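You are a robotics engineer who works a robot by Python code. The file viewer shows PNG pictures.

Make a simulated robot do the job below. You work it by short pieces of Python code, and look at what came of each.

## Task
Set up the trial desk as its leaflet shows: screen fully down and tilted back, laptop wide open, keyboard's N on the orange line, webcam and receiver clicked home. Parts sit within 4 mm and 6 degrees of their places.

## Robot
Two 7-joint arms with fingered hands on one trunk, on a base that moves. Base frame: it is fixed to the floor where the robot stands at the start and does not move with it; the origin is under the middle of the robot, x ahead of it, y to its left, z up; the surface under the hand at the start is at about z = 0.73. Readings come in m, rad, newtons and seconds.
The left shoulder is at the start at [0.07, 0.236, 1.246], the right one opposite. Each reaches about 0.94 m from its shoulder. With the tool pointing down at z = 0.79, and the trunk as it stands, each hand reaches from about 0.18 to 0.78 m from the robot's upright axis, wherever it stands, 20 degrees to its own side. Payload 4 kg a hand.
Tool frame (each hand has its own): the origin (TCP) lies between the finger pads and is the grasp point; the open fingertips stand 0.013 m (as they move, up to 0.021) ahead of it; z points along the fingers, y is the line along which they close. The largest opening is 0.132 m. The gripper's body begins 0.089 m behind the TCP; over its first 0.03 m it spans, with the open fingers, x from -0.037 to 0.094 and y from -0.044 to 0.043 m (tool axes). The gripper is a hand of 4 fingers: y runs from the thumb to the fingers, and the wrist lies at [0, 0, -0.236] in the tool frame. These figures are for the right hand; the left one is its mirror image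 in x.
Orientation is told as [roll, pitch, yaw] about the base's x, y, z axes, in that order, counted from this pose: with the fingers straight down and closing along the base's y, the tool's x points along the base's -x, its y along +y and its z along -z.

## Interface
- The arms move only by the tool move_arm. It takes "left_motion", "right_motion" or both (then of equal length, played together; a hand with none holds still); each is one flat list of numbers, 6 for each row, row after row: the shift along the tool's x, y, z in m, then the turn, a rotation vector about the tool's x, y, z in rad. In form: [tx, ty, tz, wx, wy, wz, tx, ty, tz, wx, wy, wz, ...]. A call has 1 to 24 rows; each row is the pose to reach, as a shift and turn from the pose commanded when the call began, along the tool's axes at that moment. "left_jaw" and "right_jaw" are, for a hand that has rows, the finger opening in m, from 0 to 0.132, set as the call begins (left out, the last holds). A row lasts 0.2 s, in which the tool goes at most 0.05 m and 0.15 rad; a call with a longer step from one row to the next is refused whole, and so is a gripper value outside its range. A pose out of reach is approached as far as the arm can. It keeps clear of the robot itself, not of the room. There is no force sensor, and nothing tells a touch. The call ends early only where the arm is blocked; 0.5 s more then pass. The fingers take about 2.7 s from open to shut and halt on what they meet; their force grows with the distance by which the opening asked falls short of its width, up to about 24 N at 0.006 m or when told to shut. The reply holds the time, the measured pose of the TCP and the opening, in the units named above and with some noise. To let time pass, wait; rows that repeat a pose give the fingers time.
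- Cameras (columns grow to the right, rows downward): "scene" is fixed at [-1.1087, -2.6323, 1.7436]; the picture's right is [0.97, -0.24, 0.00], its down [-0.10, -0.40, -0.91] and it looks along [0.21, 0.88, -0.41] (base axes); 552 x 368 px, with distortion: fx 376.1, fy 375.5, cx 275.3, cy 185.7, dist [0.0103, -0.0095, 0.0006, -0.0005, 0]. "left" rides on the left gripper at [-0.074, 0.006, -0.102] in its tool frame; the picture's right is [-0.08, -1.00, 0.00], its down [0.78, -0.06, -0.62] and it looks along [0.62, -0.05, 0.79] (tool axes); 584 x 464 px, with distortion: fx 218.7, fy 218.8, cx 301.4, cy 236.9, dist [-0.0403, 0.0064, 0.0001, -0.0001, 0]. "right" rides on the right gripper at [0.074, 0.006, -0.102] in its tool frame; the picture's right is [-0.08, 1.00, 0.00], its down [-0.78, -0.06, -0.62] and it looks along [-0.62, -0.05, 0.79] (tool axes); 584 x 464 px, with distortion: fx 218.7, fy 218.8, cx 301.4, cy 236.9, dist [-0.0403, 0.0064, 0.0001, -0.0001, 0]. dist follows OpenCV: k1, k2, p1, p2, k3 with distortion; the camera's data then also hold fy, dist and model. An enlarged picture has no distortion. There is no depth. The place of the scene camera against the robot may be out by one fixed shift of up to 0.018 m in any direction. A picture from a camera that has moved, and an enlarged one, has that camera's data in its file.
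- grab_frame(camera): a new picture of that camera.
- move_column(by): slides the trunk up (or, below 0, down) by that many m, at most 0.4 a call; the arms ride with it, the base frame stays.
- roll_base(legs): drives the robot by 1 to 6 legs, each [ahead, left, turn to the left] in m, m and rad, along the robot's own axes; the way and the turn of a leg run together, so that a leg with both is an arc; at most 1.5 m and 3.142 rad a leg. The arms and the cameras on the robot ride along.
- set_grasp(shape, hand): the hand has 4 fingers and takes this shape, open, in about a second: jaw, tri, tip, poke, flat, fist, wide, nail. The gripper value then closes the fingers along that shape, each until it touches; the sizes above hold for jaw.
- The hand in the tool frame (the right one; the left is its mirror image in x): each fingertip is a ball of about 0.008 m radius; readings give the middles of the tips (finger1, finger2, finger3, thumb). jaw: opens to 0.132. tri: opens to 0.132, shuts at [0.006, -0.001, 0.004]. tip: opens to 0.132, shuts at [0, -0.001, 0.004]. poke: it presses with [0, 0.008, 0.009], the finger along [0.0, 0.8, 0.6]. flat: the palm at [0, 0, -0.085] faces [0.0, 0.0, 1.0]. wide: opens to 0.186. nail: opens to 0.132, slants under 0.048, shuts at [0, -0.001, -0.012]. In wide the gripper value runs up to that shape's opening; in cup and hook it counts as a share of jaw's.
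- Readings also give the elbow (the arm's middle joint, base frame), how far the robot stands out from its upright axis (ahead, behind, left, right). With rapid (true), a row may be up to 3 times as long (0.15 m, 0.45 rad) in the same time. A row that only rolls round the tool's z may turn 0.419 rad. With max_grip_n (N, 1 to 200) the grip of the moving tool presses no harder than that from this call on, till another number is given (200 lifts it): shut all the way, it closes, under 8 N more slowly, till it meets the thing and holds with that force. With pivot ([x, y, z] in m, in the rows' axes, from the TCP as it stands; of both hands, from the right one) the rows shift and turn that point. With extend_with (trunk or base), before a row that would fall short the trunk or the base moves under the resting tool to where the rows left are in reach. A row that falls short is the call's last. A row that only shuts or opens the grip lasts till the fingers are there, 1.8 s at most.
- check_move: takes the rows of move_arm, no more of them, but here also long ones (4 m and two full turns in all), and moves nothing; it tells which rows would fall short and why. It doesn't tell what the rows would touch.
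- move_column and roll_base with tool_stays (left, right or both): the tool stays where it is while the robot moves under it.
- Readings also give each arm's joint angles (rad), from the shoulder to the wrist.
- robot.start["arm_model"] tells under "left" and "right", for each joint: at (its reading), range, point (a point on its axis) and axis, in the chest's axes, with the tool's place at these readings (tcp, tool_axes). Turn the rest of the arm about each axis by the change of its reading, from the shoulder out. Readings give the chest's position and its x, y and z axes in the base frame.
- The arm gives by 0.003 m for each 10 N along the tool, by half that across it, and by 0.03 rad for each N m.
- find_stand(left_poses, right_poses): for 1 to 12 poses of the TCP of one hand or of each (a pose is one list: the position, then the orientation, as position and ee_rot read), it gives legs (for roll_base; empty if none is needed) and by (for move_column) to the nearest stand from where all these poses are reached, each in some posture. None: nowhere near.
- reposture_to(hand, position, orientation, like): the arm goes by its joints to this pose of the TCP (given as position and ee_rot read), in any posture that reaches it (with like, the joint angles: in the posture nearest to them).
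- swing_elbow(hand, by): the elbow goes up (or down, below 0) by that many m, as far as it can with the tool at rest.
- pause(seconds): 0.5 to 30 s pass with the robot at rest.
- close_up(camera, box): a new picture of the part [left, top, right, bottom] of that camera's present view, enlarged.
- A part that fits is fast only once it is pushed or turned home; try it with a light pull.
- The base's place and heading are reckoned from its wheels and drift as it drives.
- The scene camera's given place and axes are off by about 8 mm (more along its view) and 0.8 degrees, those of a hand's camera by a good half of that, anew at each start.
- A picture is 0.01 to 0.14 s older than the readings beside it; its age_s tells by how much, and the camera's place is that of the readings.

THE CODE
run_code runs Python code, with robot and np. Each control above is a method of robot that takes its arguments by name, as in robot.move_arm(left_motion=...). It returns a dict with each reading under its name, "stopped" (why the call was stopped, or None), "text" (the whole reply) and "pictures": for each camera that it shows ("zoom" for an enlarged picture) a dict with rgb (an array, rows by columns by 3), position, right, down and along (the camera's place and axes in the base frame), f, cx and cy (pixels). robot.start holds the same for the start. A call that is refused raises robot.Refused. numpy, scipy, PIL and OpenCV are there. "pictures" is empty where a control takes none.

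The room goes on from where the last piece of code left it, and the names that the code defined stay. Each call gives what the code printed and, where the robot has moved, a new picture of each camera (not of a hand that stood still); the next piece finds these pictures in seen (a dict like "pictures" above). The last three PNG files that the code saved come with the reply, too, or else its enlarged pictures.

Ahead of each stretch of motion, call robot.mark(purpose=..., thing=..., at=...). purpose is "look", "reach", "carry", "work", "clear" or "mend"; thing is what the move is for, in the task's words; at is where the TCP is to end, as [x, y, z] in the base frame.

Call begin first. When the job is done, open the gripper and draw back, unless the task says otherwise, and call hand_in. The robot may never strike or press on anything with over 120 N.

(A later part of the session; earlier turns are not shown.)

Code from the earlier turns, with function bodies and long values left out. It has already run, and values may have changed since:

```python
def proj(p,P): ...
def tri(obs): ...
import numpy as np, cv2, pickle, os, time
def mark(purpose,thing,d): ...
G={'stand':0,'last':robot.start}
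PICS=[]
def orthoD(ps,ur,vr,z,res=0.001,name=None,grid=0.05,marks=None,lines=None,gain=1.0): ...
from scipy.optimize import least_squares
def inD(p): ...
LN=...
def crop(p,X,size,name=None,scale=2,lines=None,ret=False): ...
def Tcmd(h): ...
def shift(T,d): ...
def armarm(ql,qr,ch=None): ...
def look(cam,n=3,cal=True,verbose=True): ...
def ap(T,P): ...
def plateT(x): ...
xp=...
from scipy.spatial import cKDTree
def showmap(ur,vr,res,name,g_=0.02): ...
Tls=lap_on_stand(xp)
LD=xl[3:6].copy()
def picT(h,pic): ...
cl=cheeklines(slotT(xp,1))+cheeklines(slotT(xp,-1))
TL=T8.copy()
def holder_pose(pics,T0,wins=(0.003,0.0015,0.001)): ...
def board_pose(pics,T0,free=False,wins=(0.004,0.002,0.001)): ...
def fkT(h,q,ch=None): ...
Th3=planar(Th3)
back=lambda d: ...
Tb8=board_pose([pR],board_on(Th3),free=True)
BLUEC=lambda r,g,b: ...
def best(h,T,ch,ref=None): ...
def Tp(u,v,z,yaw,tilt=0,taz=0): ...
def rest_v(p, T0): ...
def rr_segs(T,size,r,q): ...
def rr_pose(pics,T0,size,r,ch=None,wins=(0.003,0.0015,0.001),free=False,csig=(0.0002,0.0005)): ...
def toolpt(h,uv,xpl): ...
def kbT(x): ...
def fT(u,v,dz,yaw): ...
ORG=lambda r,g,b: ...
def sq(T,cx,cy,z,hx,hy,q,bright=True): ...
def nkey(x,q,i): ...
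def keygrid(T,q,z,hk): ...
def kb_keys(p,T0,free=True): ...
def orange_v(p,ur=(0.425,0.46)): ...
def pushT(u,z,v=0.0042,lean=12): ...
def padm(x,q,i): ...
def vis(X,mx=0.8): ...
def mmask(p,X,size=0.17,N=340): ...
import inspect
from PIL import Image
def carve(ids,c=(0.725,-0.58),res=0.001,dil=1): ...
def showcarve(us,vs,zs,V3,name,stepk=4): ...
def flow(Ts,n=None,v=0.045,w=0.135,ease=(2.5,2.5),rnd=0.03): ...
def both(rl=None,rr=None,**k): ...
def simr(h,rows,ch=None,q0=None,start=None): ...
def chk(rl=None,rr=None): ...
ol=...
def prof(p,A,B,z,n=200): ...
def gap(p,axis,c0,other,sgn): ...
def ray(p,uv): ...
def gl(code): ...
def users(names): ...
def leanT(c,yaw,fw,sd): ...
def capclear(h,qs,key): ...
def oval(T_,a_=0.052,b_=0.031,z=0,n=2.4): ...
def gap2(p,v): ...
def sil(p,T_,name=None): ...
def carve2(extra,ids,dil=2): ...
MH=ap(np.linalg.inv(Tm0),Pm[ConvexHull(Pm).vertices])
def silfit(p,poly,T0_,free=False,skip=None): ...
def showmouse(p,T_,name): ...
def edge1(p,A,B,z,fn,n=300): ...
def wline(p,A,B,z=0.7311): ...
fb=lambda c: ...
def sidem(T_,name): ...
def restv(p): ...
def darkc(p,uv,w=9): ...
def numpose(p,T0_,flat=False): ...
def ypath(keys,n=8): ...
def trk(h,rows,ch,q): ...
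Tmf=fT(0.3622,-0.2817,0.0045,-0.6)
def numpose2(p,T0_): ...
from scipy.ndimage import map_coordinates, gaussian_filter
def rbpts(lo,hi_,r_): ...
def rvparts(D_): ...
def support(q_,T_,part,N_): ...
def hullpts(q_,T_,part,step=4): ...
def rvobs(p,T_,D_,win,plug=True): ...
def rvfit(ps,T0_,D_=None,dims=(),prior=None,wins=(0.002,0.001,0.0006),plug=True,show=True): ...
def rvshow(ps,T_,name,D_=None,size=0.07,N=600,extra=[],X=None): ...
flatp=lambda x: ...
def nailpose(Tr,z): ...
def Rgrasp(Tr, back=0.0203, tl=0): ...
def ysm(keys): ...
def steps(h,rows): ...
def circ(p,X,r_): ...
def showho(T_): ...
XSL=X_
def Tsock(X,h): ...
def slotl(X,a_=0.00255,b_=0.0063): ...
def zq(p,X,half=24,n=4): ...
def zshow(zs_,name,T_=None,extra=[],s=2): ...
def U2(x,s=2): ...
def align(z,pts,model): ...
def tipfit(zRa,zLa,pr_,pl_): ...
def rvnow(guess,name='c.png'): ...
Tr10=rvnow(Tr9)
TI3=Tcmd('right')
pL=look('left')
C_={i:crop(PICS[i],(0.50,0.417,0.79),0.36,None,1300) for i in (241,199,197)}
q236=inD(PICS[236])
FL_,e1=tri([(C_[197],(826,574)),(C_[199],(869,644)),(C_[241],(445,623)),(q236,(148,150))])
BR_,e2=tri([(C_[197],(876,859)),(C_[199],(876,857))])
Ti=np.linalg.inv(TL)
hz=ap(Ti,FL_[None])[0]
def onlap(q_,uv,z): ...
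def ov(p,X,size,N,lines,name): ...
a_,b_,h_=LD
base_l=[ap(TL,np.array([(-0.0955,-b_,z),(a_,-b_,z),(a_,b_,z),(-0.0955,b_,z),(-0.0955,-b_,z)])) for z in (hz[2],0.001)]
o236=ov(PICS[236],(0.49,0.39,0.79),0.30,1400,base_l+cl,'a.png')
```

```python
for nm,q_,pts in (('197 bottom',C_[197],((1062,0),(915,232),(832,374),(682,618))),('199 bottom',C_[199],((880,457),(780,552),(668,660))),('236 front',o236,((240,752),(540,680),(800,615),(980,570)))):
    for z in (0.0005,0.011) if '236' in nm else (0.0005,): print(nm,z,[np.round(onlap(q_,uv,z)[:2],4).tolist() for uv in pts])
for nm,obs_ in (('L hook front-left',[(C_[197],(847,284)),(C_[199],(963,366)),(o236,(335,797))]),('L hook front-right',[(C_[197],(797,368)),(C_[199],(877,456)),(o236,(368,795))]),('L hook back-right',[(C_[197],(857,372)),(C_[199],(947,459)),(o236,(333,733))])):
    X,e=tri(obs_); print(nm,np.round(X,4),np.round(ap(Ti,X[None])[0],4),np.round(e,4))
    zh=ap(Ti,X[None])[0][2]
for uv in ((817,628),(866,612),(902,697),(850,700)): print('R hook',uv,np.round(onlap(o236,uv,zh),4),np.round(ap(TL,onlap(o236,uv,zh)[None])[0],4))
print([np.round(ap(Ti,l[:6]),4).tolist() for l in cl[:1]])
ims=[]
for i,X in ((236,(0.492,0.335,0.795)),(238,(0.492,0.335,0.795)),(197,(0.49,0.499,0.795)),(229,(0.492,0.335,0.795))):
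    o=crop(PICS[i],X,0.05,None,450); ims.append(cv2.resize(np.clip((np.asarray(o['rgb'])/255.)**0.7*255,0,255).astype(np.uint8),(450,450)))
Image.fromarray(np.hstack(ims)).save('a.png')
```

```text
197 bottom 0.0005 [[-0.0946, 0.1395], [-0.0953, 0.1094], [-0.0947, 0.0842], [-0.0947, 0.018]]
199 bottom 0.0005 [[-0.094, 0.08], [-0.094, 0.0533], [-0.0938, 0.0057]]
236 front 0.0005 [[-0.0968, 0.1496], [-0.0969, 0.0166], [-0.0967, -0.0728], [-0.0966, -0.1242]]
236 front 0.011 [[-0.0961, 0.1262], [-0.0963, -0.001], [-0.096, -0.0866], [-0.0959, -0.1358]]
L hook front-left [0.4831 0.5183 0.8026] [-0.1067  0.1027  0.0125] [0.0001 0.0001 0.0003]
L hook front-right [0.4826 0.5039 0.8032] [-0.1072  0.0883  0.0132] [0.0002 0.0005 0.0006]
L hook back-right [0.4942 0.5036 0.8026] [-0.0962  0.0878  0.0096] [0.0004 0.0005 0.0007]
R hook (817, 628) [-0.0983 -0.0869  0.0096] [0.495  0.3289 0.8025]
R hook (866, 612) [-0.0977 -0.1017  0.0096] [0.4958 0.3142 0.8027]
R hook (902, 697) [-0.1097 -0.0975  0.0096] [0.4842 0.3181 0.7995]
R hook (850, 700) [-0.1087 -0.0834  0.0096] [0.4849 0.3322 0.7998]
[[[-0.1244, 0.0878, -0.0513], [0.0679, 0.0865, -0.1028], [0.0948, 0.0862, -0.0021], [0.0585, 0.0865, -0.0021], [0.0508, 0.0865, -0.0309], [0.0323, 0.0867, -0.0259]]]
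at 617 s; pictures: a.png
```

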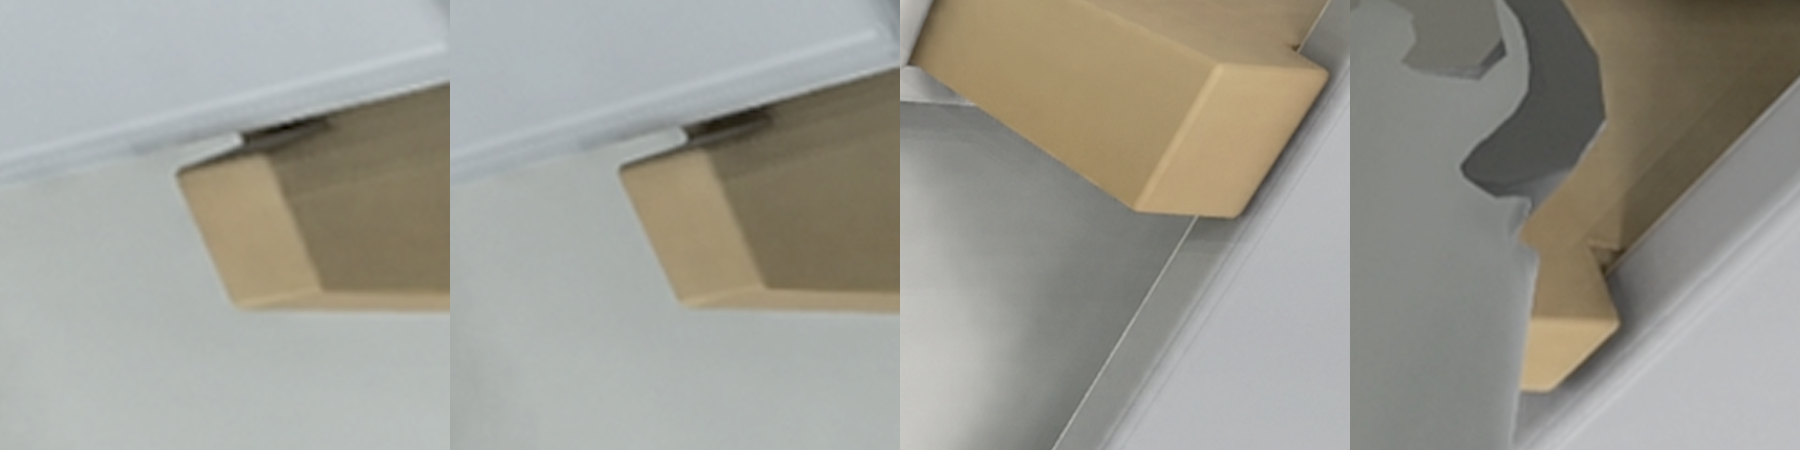

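```python
print({k:round(float(v),4) for k,v in LN.items()})
print(np.round(Th3[:3,3],4),np.round(Tb8[:3,3],4))
try:
    holder_pose([PICS[231],PICS[219],PICS[253],PICS[205]],Th3)
except Exception as e: print('holder',e)
try:
    board_pose([PICS[231],PICS[219],PICS[254],PICS[205]],Tb8)
except Exception as e: print('board',e)
showmap((0.2,0.75),(-0.4,0.6),0.0006,'a.png',0.02)
orthoD([PICS[241]],(0.2,0.5),(-0.2,0.3),0.7311,res=0.0004,name='b.png',grid=0.02)
```

```text
{'standu0': 0.4653, 'standu1': 0.7024, 'standv0': 0.2875, 'standv1': 0.5466, 'numu0': 0.3085, 'numu1': 0.4195, 'numv0': 0.198, 'numv1': 0.287, 'holdu0': 0.4694, 'holdu1': 0.5583, 'holdv0': -0.0869, 'holdv1': 0.122, 'padu0': 0.2297, 'padu1': 0.4386, 'padv0': -0.3716, 'padv1': -0.1923, 'kb': 0.3034, 'orange': 0.0179, 'z': 0.7309}
[0.5145 0.0174 0.7305] [0.5149 0.0178 0.7929]
  holder [0.5146 0.0173 0.7312] [-0.26  0.52 -0.06]
  board [0.5148 0.0179 0.793 ] [ -0.03 -64.77   0.04]
at 617 s; pictures: a.png, b.png
```

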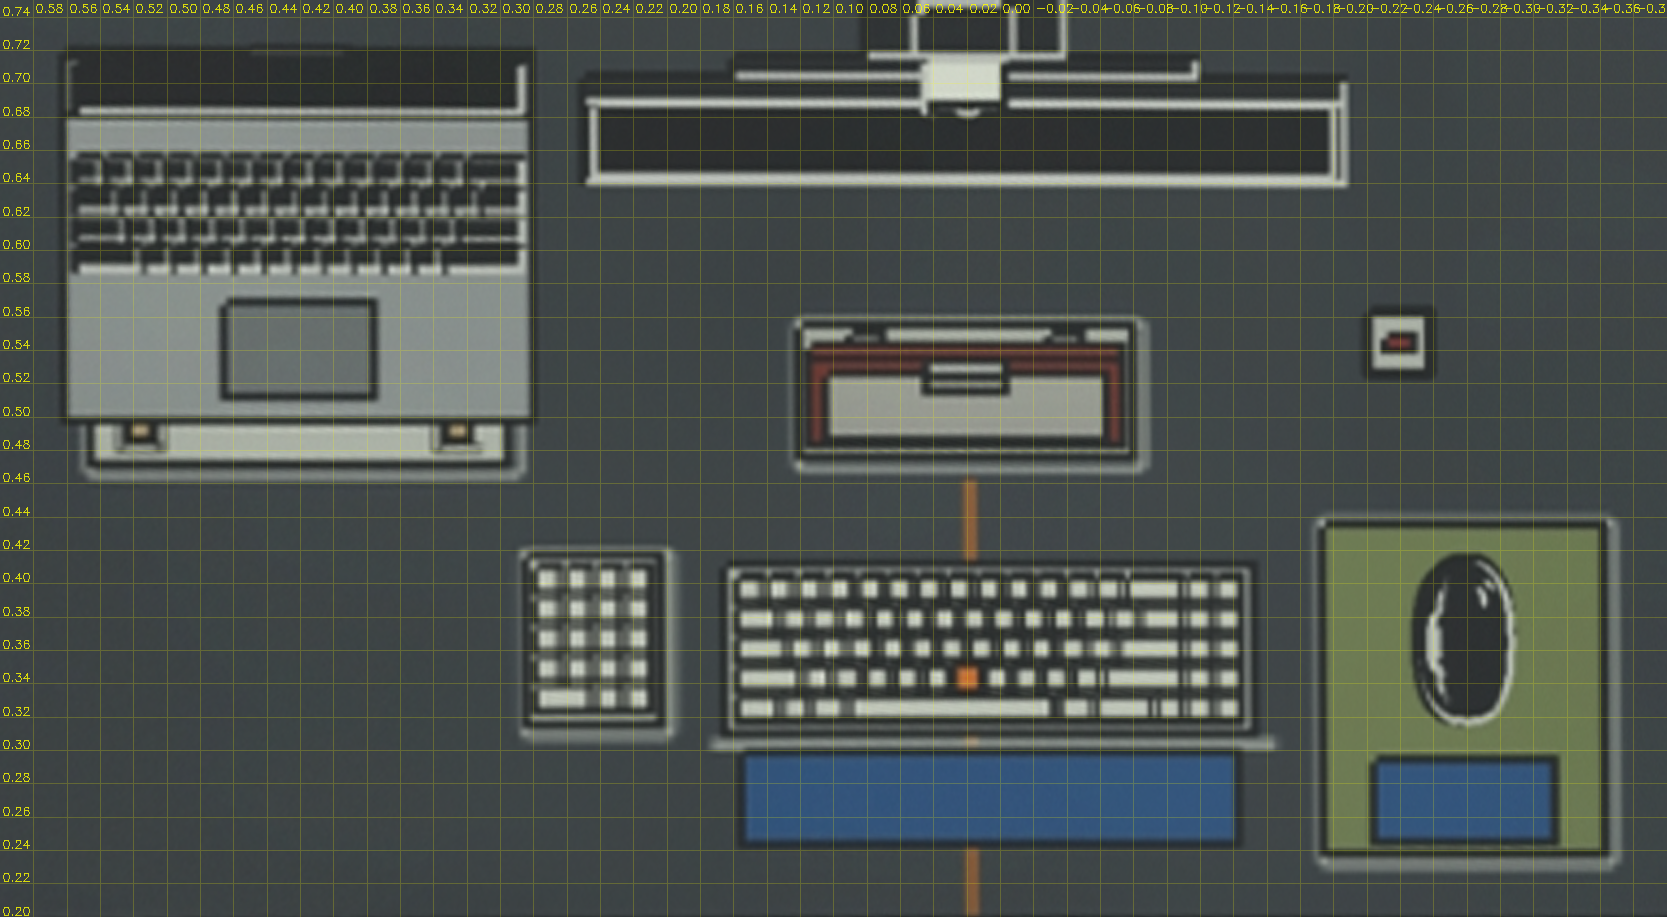

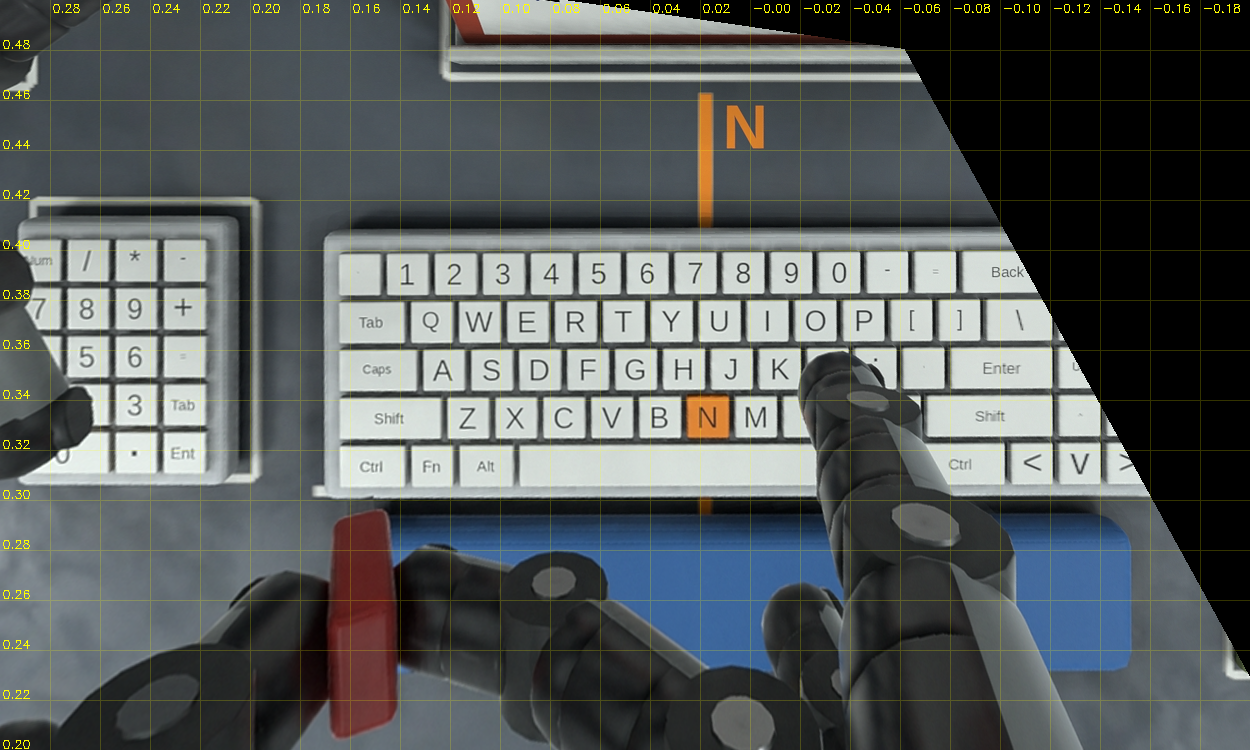

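```python
zS=zq(pL,(0.30,-0.27,0.74),half=26); zshow([zS],'a.png',extra=ol)
def edgeq(q_,A,B,z,fn,n=300):
    t=np.linspace(0,1,n)[:,None]; P=np.c_[np.array(A)*(1-t)+np.array(B)*t,np.full(n,z)]; uv=proj(q_,P).astype(np.float32); H_,W_=q_['rgb'].shape[:2]
    if (uv<0).any() or (uv[:,0]>W_-1).any() or (uv[:,1]>H_-1).any(): return None
    c=cv2.remap(np.asarray(q_['rgb']).astype(np.float32),uv[:,0][None],uv[:,1][None],cv2.INTER_LINEAR)[0]; s_=gaussian_filter(fn(c),2); lo,hi_=np.median(s_[:25]),np.median(s_[-25:]); return P[np.argmax((s_-(lo+hi_)/2)*np.sign(hi_-lo)>0)]
bl=lambda c:(c[:,2]-c[:,0])/(c.sum(1)+1)
ob_=[]
for nm,q_ in [(i,inD(PICS[i])) for i in (219,220,225,227,235,242)]+[('zoom',zS)]:
    v=-0.265; e1=edgeq(q_,[0.222,v],[0.25,v],0.7441,bl); e2=edgeq(q_,[0.308,v],[0.28,v],0.7441,bl)
    print(nm,np.round(q_['position'],3),None if e1 is None else round(e1[0],4),None if e2 is None else round(e2[0],4))
    for e,sg in ((e1,-1),(e2,1)):
        if e is not None: ob_.append((q_['position'],e,sg))
def f(x):
    uc,w_,H_,r_=x; o=[]
    for c,e,sg in ob_:
        d=np.array([e[0]-c[0],e[2]-c[2]]); d/=np.linalg.norm(d); n=np.array([-d[1],d[0]]); n*=np.sign(n[0])*sg
        cs=np.array([[uc+a_*(w_/2-r_),0.735+r_+b_*(H_-2*r_)] for a_ in (-1,1) for b_ in (0,1)]); o.append(((cs@n).max()+r_-n@e[[0,2]])/0.0005)
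    return np.r_[o,(w_-0.05)/0.001,(H_-0.018)/0.003,(r_-0.008)/0.002]
s=least_squares(f,[0.265,0.05,0.018,0.008],x_scale=0.001,loss='soft_l1'); print(np.round(s.x,4),np.round(s.fun[:-3]*0.5,1))
```

```text
219 [0.361 0.154 0.956] 0.2377 0.2894
220 [ 0.273 -0.269  0.862] None 0.2901
225 [ 0.187 -0.269  0.856] 0.2397 0.2951
227 [ 0.335 -0.402  1.008] 0.2382 0.2891
235 [0.382 0.159 0.997] 0.2375 0.288
242 [0.381 0.206 1.   ] 0.2378 0.2891
zoom [0.381 0.206 0.999] None 0.2891
[0.2646 0.0492 0.0214 0.0107] [ 0.3 -0.1 -0.6  0.  -0.1 -0.5 -0.   0.1  1.3  0.2  0.2  0.2]
at 617 s; pictures: a.png
```

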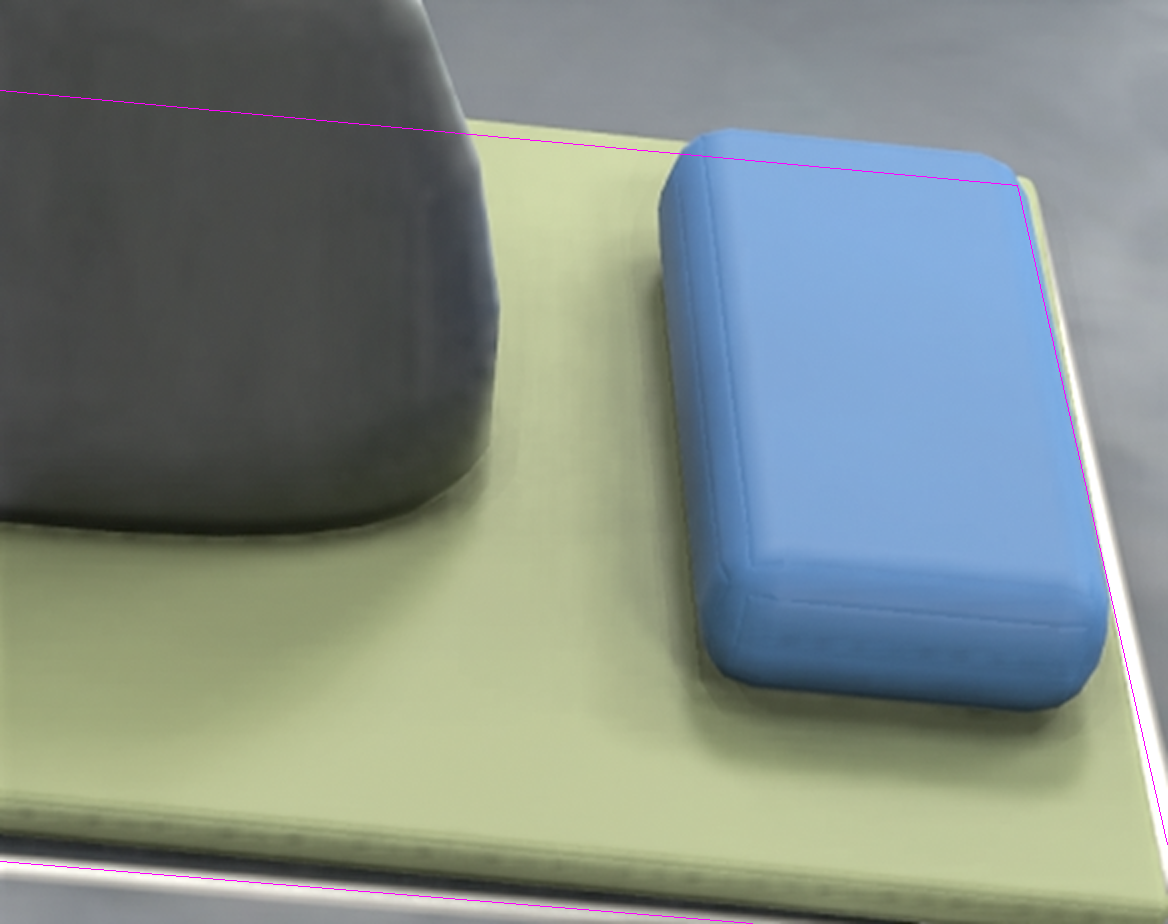

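```python
TR0=Tcmd('right'); r1=[shift(TR0,(0,0,-0.0033))]*3
TNu=Tp(0.2235,-0.2794,0.7535,-1.7)
kr=[r1[-1],shift(r1[-1],(0,0,0.045))]+ypath([(0.535,-0.245,0.83,88,0,0),(0.50,-0.25,0.85,80,0,0),(0.30,-0.275,0.85,15,0,0),(0.222,-0.2794,0.80,-1.7,0,0)],n=4)+[TNu]
rr=r1+flow(kr,n=19,ease=(2.5,2.5),rnd=0.02); print(len(rr),steps('right',rr)); qr=simr('right',rr)
fr=np.array([[x,0.105,-0.004] for x in (-0.03,0.03)]+[[0,y,0.016] for y in (-0.025,0.023)]); oo=np.array([ap(T_,fr) for T_ in rr])
print('mouse',cKDTree(ap(Tmf,np.array([(1-t)*a_+t*b_ for a_ in MH[::3] for b_ in MH[::3] for t in (0,0.3,0.5)]))).query(oo.reshape(-1,3))[0].min())
print([np.round(T_[[0,2],3],3).tolist() for T_ in rr]); qL=np.array(G['last']['left_joint angles']); print(min(armarm(qL,b_) for b_ in qr)); chk(None,rr)
```

```text
22 (np.float64(0.0365), np.float64(0.1148))
right rows 22 worst 0.0000 margin 0.00 [ 0.58  1.17 -1.6   2.35 -1.02 -0.9   0.94] elbow [ 0.2  -0.56  1.15]
  clearance {'screen': (0.057, 'hand'), 'leaflet': (0.119, 'upper'), 'numpad': (0.097, 'cam'), 'board': (0.11, 'box'), 'desk': (0.104, 'cam')}
mouse 0.03516775839645224
[[0.543, 0.766], [0.543, 0.766], [0.543, 0.766], [0.543, 0.774], [0.543, 0.796], [0.53, 0.828], [0.504, 0.847], [0.482, 0.85], [0.462, 0.85], [0.442, 0.85], [0.421, 0.85], [0.401, 0.85], [0.381, 0.85], [0.361, 0.85], [0.34, 0.85], [0.32, 0.85], [0.298, 0.847], [0.269, 0.83], [0.238, 0.811], [0.223, 0.784], [0.223, 0.761], [0.224, 0.754]]
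(0.361, 'upper', 'upper')
every row is in reach
right fingertips at the last pose, as now bent (base frame): [[0.245, -0.13, 0.749], [0.283, -0.194, 0.748], [0.291, -0.122, 0.749], [0.288, -0.214, 0.75]]
at 617 s; pictures: scene
```

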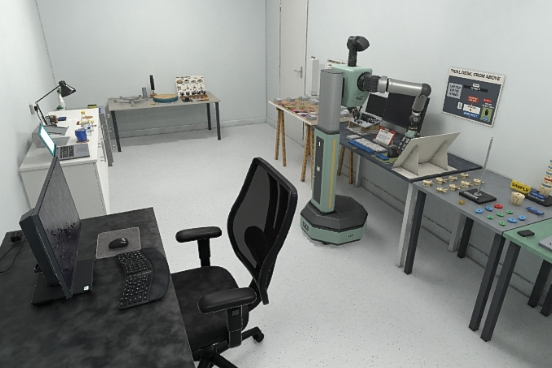

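```python
TNu=Tp(0.2240,-0.2794,0.7535,-1.7,10,180)
kr=[r1[-1],shift(r1[-1],(0,0,0.045))]+ypath([(0.535,-0.245,0.83,88,0,0),(0.50,-0.25,0.845,80,0,0),(0.335,-0.27,0.84,25,8,180),(0.235,-0.2794,0.795,0,10,180),(0.222,-0.2794,0.775,-1.7,10,180)],n=4)+[TNu]
rr=r1+flow(kr,n=17,ease=(2.5,2.5),rnd=0.02); print(len(rr),steps('right',rr)); qr=simr('right',rr); print('j4 max',max(q_[3] for q_ in qr))
oo=np.array([ap(T_,fr) for T_ in rr]); dm=cKDTree(ap(Tmf,np.array([(1-t)*a_+t*b_ for a_ in MH[::3] for b_ in MH[::3] for t in (0,0.3,0.5)]))).query(oo.reshape(-1,3))[0].min(); print('mouse',dm)
print([np.round(T_[[0,2],3],3).tolist() for T_ in rr]); chk(None,rr)
if dm>0.018 and max(q_[3] for q_ in qr)<2.45:
    mark('clear','receiver',(0.535,-0.245,0.83))
    r=both(None,rr,rj=0.03)
    pR=look('right'); pL=look('left'); print(np.round(G['last']['right_fingertips'],4))
    zS=zq(pL,(0.27,-0.27,0.75),half=26); zshow([zS],'a.png',extra=ol); zK=zq(pL,XSL+[0,0,0.01],half=14); zshow([zK],'b.png')
    Image.fromarray(np.clip((pR['rgb']/255.)**0.7*255,0,255).astype(np.uint8)).save('c.png')
```

```text
20 (np.float64(0.0369), np.float64(0.1289))
right rows 20 worst 0.0000 margin 0.14 [ 0.84  1.07 -1.77  2.28 -1.18 -0.64  1.12] elbow [ 0.25 -0.55  1.16]
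  clearance {'screen': (0.057, 'hand'), 'numpad': (0.097, 'cam'), 'board': (0.11, 'box'), 'desk': (0.103, 'hand')}
j4 max 2.3757990404189138
mouse 0.027828720496698184
[[0.543, 0.766], [0.543, 0.766], [0.543, 0.766], [0.543, 0.775], [0.542, 0.8], [0.524, 0.832], [0.495, 0.844], [0.473, 0.844], [0.451, 0.844], [0.429, 0.843], [0.407, 0.842], [0.385, 0.842], [0.363, 0.841], [0.341, 0.84], [0.314, 0.831], [0.285, 0.817], [0.255, 0.804], [0.23, 0.785], [0.223, 0.762], [0.224, 0.754]]
every row is in reach
right fingertips at the last pose, as now bent (base frame): [[0.245, -0.13, 0.753], [0.283, -0.194, 0.748], [0.29, -0.122, 0.745], [0.288, -0.214, 0.75]]
right t=621.5 desk=[ 0.2228 -0.2815  0.7522] err_mm=[-0.6 -2.4 -1.3] err_mrad=[-1.  0.  1.] grip=0.0313 j=[ 1.13  1.01 -2.14  2.28 -1.   -0.61  1.16] elbow=[ 0.29 -0.54  1.19]
pic 255 right n 7 ['holdu0', 'padu0', 'padv0'] e [-0.1  0.8  0.3  0.1  0.4 -0.9] stand [251.7  -0.8  12. ] z 0.7309
pic 256 left n 24 ['holdu0', 'holdv1', 'numv0', 'orange', 'padu1'] e [-0.2 -0.5  0.4  0.2 -0.3  0. ] stand [251.6  -0.8  12. ] z 0.7308
[[ 0.0229  0.1033 -0.0124]
 [-0.0002  0.0227  0.0043]
 [-0.0229  0.1038 -0.0121]
 [-0.0003 -0.0252  0.0024]]
at 621 s; pictures: scene, right, a.png, b.png, c.png
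```

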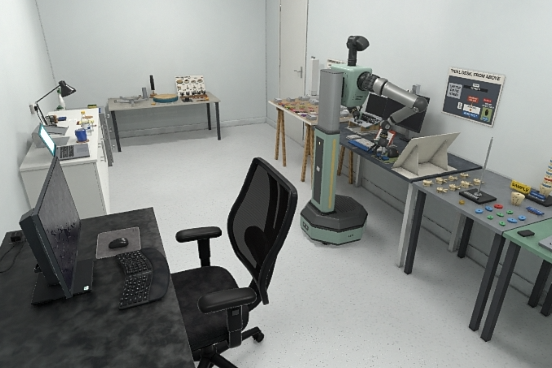

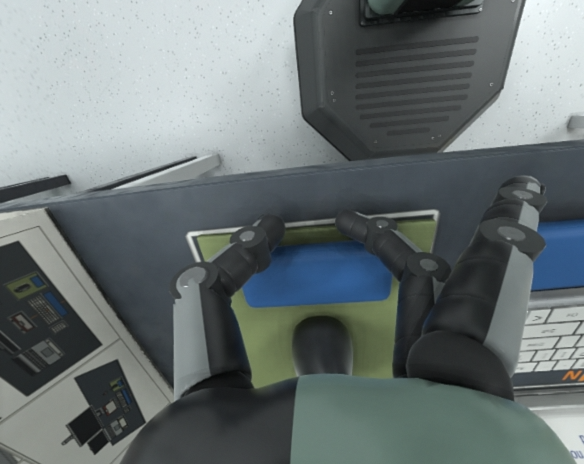

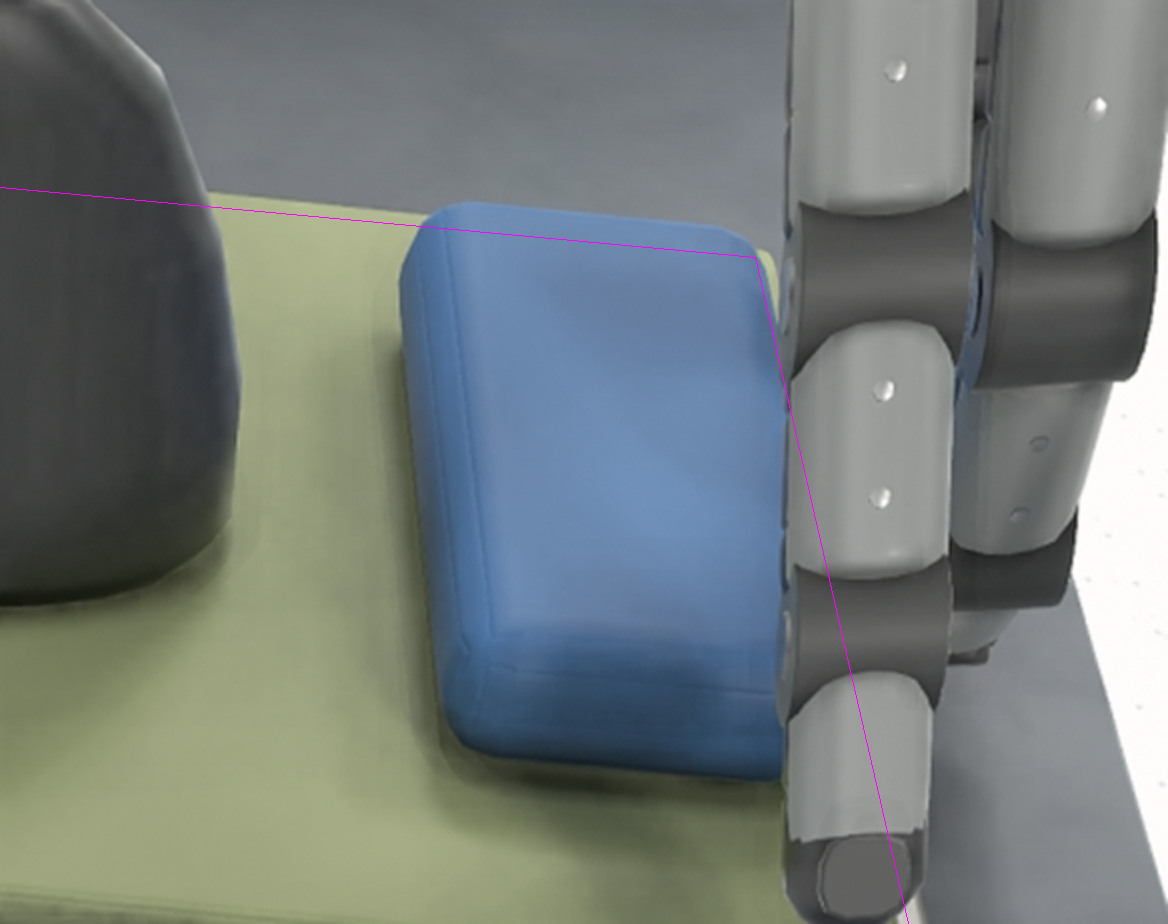

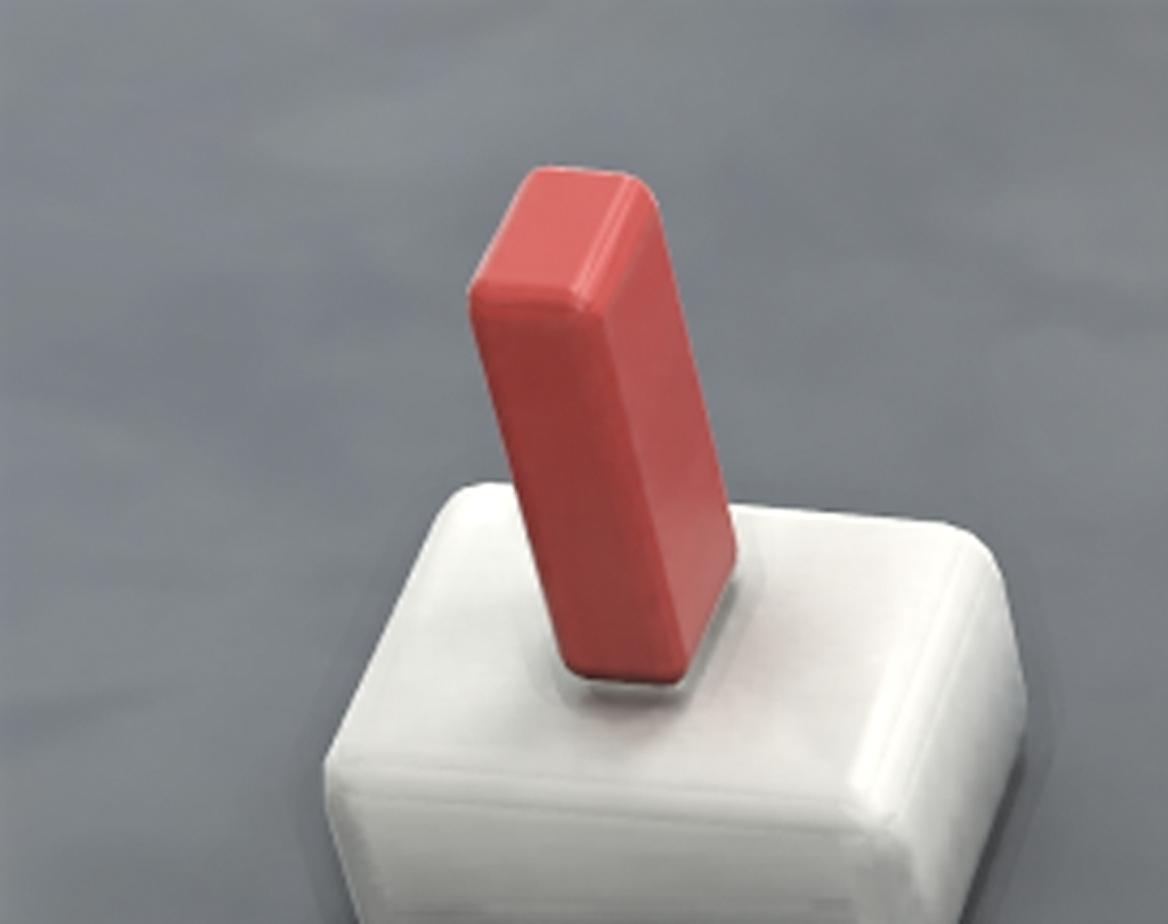

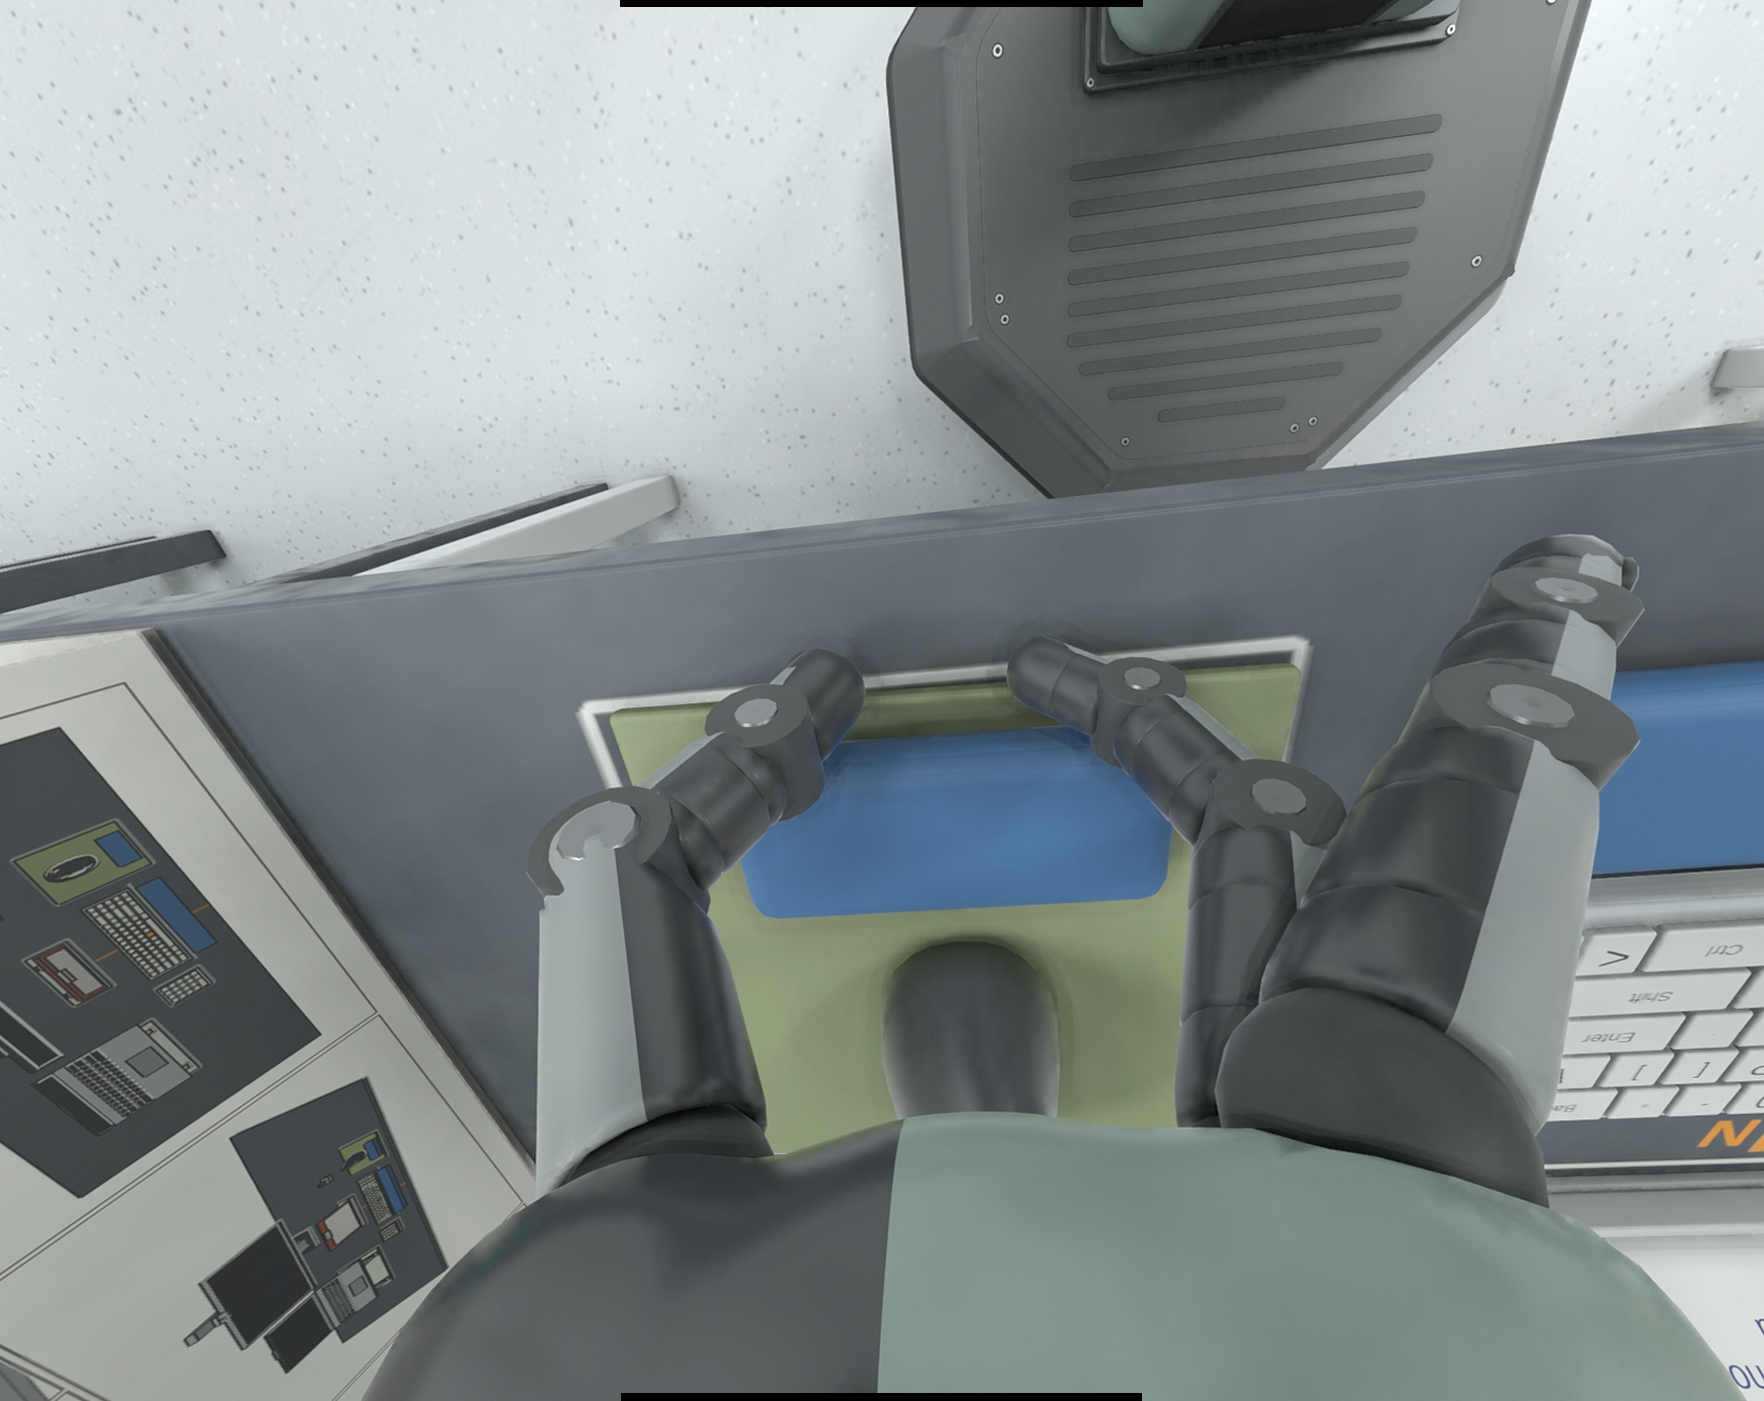

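```python
def restback(z):
    return np.round([edgeq(z,[0.303,v],[0.283,v],0.7441,bl)[0] for v in (-0.25,-0.28,-0.31)],4)
b0_=restback(zS); print('back edge',b0_)
tp_=ap(picT('right',pR),np.array(G['last']['right_fingertips'])); print(np.round(tp_,4))
gaps=[]
for X,r_ in ((tp_[1],0.0083),(tp_[3],0.0095)):
    fu=0.2398+0.014*(X[1]+0.28)+0.0095; gaps.append(fu-np.sqrt((0.0095+r_)**2-(X[2]-0.7455)**2)-X[0])
print('gaps',np.round(gaps,4)); du=float(np.mean(gaps))+0.0018
TR0=Tcmd('right'); mark('mend','short rest',TR0[:3,3]+[du,0,0])
r=both(None,[shift(TR0,(du*t,0,0.001)) for t in (0.4,0.75,1.0)])
pR=look('right'); pL=look('left'); zS=zq(pL,(0.27,-0.27,0.75),half=26); b1_=restback(zS); print('moved mm',np.round((b1_-b0_)*1000,1)); zshow([zS],'a.png',extra=ol)
```

```text
back edge [0.2893 0.2888 0.2886]
[[ 0.2065 -0.1751  0.7698]
 [ 0.224  -0.2564  0.7501]
 [ 0.2516 -0.176   0.7615]
 [ 0.223  -0.3043  0.7523]]
gaps [0.0084 0.0082]
right t=622.5 desk=[ 0.2331 -0.28    0.7538] err_mm=[-0.9 -0.8 -0.7] err_mrad=[-1.  0.  1.] grip=0.0306 j=[ 1.14  1.   -2.12  2.27 -1.02 -0.58  1.16] elbow=[ 0.3  -0.54  1.19]
pic 257 right n 8 ['holdu0', 'padu0', 'padv0'] e [-0.2  0.5  0.1  0.4  0.1 -0.6] stand [251.6  -0.8  12. ] z 0.7308
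pic 258 left n 24 ['holdu0', 'holdv1', 'numv0', 'orange', 'padu1'] e [-0.1 -0.9  0.4  0.6  0.1  0.4] stand [251.6  -0.8  12. ] z 0.7308
moved mm [2.3 2.7 2.8]
at 622 s; pictures: scene, right, z.png, a.png
```

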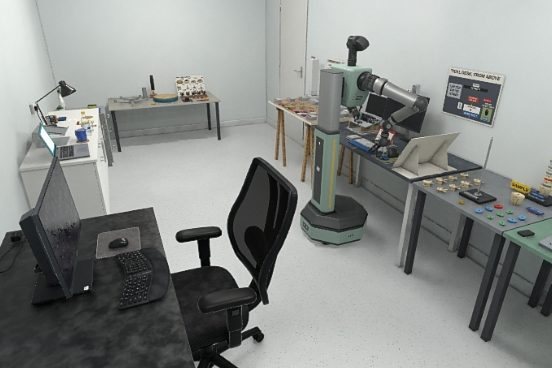

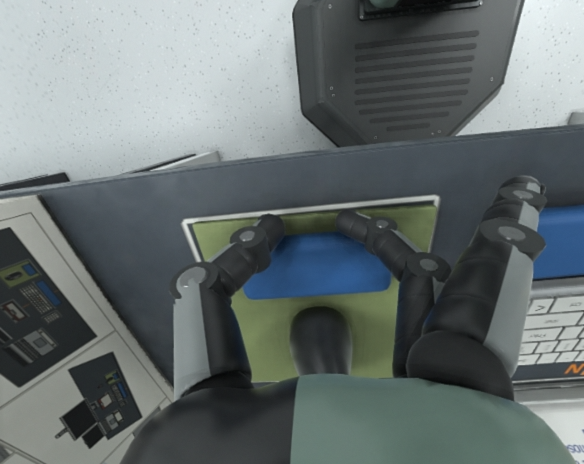

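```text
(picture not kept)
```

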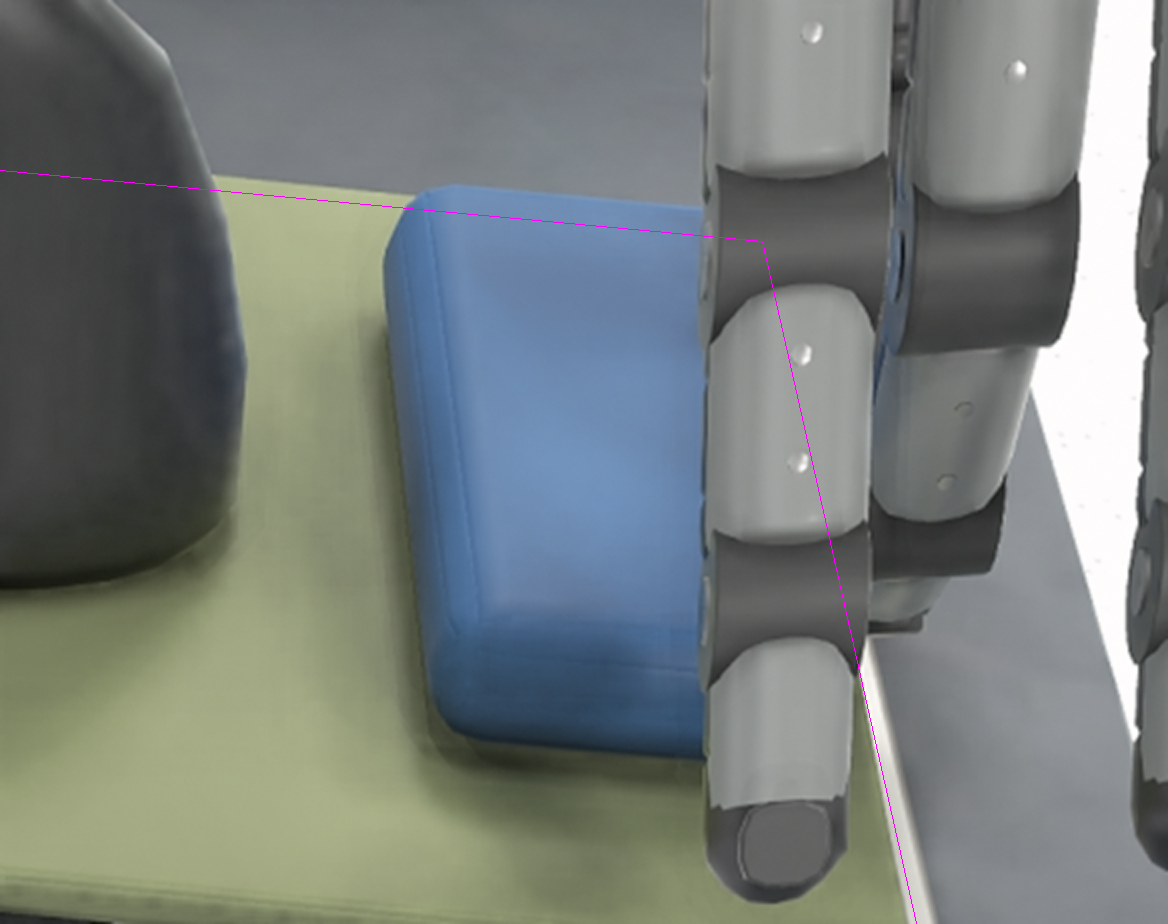

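```python
import inspect
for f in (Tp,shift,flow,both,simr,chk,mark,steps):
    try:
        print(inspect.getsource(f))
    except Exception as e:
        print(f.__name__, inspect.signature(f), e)
print(np.round(Tcmd('right'),4)); print(np.round(Tcmd('left'),4))
```

```text
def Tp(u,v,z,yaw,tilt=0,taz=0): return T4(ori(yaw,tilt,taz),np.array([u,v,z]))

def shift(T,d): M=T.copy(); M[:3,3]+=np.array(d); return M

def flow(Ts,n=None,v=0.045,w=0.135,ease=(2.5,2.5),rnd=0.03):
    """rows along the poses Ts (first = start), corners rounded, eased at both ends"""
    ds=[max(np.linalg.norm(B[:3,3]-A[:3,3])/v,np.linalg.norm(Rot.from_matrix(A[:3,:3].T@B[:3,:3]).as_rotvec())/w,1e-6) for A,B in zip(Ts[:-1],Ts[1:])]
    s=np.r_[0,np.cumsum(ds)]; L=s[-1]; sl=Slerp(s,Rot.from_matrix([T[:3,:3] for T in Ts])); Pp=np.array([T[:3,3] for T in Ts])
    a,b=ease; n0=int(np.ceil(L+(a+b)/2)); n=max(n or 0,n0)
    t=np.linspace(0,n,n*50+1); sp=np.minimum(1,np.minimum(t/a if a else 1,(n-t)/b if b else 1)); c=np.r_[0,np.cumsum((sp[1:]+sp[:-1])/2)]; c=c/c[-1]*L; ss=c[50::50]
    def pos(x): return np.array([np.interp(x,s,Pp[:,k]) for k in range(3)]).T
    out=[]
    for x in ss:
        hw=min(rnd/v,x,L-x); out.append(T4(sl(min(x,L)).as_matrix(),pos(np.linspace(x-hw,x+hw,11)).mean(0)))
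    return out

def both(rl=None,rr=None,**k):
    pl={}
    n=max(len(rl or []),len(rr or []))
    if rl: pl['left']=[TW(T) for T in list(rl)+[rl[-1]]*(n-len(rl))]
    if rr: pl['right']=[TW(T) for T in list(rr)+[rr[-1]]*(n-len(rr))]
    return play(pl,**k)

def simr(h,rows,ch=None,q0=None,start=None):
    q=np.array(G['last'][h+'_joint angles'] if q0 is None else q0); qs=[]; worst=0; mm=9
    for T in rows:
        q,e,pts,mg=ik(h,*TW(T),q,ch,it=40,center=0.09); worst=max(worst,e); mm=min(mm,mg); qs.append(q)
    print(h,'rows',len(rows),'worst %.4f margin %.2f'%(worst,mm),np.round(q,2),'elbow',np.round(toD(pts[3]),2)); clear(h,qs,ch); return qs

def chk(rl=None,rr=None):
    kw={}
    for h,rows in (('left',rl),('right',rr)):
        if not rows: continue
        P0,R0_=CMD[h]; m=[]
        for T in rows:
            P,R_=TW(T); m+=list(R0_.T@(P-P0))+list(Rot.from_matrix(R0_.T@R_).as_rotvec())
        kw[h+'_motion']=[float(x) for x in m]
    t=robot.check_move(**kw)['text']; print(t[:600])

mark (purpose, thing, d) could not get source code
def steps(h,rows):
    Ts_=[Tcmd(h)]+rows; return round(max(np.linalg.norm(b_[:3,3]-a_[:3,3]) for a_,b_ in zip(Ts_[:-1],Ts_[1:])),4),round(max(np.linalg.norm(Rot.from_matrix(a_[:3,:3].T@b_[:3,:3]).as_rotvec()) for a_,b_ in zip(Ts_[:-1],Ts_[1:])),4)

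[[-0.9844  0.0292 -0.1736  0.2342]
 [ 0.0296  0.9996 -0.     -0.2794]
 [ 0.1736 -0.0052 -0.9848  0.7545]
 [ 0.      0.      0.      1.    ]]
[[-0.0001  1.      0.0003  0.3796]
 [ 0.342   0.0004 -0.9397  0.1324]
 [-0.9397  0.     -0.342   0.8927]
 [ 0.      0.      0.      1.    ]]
at 622 s; pictures: none, as the robot has not moved
```

```python
TR=Tcmd('right'); TL=Tcmd('left')
rr=flow([TR,shift(TR,(-0.009,0,0.006)),shift(TR,(-0.008,-0.004,0.05)),shift(TR,(0.02,-0.045,0.125))],v=0.03,rnd=0.006)
rl=flow([TL,shift(TL,(-0.07,0.09,0.05))],n=len(rr),v=0.03)
for T in rr: print(np.round(T[:3,3],4))
q_=simr('right',rr); q_=simr('left',rl); chk(rl,rr); print(steps('right',rr),steps('left',rl))
```

```text
[ 0.2299 -0.2794  0.7574]
[ 0.2255 -0.2803  0.7707]
[ 0.226  -0.2826  0.7957]
[ 0.2317 -0.2913  0.8191]
[ 0.2399 -0.3033  0.841 ]
[ 0.2477 -0.3148  0.8619]
[ 0.2526 -0.322   0.8751]
[ 0.2542 -0.3244  0.8795]
right rows 8 worst 0.0057 margin 0.00 [ 1.08  1.31 -1.56  2.51 -1.47 -0.27  1.21] elbow [ 0.22 -0.58  1.24]
  clearance {'desk': (0.107, 'hand')}
left rows 8 worst 0.0000 margin 0.41 [ 0.39  1.68 -1.31  2.1  -0.27  0.84  2.01] elbow [0.12 0.56 1.31]
  clearance {}
right hand would fall short: row 7, 8 (row 7: joint 4, 5 at its end (1 is at the shoulder); short by 0.017 m and 0.0 rad; the last pose is in reach with the trunk moved by 0.05 m; with extend_with the robot looks for a place from which the rows are in reach)
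left fingertips at the last pose, as now bent (base frame): [[0.341, 0.333, 0.968], [0.268, 0.322, 0.946], [0.338, 0.349, 0.925], [0.211, 0.309, 0.947]]
right fingertips at the last pose, as now bent (base frame): [[0.283, -0.143, 0.895], [0.32, -0.216, 0.874], [0.328, -0.133, 0.887], [0.331, -0.263, 0.875]]
(np.float64(0.0264), np.float64(0.0)) (np.float64(0.0226), np.float64(0.0))
at 622 s; pictures: scene
```

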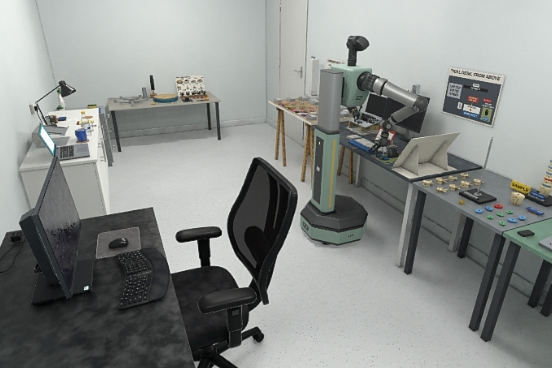

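```python
for d in ((0.04,-0.05,0.10),(0.045,-0.04,0.115),(0.03,-0.06,0.09)):
    rr=flow([TR,shift(TR,(-0.009,0,0.006)),shift(TR,(-0.006,-0.003,0.045)),shift(TR,d)],v=0.026,rnd=0.006)
    print(d); q_=simr('right',rr); chk(None,rr)
```

```text
(0.04, -0.05, 0.1)
right rows 8 worst 0.0000 margin 0.09 [ 1.27  1.27 -1.83  2.42 -1.35 -0.31  1.14] elbow [ 0.23 -0.58  1.25]
  clearance {'desk': (0.106, 'hand')}
every row is in reach
right fingertips at the last pose, as now bent (base frame): [[0.304, -0.143, 0.869], [0.341, -0.216, 0.849], [0.348, -0.133, 0.861], [0.352, -0.263, 0.85]]
(0.045, -0.04, 0.115)
right rows 9 worst 0.0000 margin 0.06 [ 1.39  1.23 -1.9   2.46 -1.36 -0.26  1.22] elbow [ 0.25 -0.58  1.26]
  clearance {'desk': (0.106, 'hand')}
every row is in reach
right fingertips at the last pose, as now bent (base frame): [[0.306, -0.132, 0.885], [0.343, -0.205, 0.864], [0.351, -0.122, 0.877], [0.354, -0.252, 0.865]]
(0.03, -0.06, 0.09)
right rows 8 worst 0.0000 margin 0.10 [ 1.17  1.32 -1.76  2.41 -1.33 -0.35  1.08] elbow [ 0.21 -0.59  1.24]
  clearance {'desk': (0.106, 'hand')}
every row is in reach
right fingertips at the last pose, as now bent (base frame): [[0.297, -0.155, 0.859], [0.334, -0.229, 0.839], [0.341, -0.145, 0.851], [0.345, -0.275, 0.84]]
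at 622 s; pictures: scene
```

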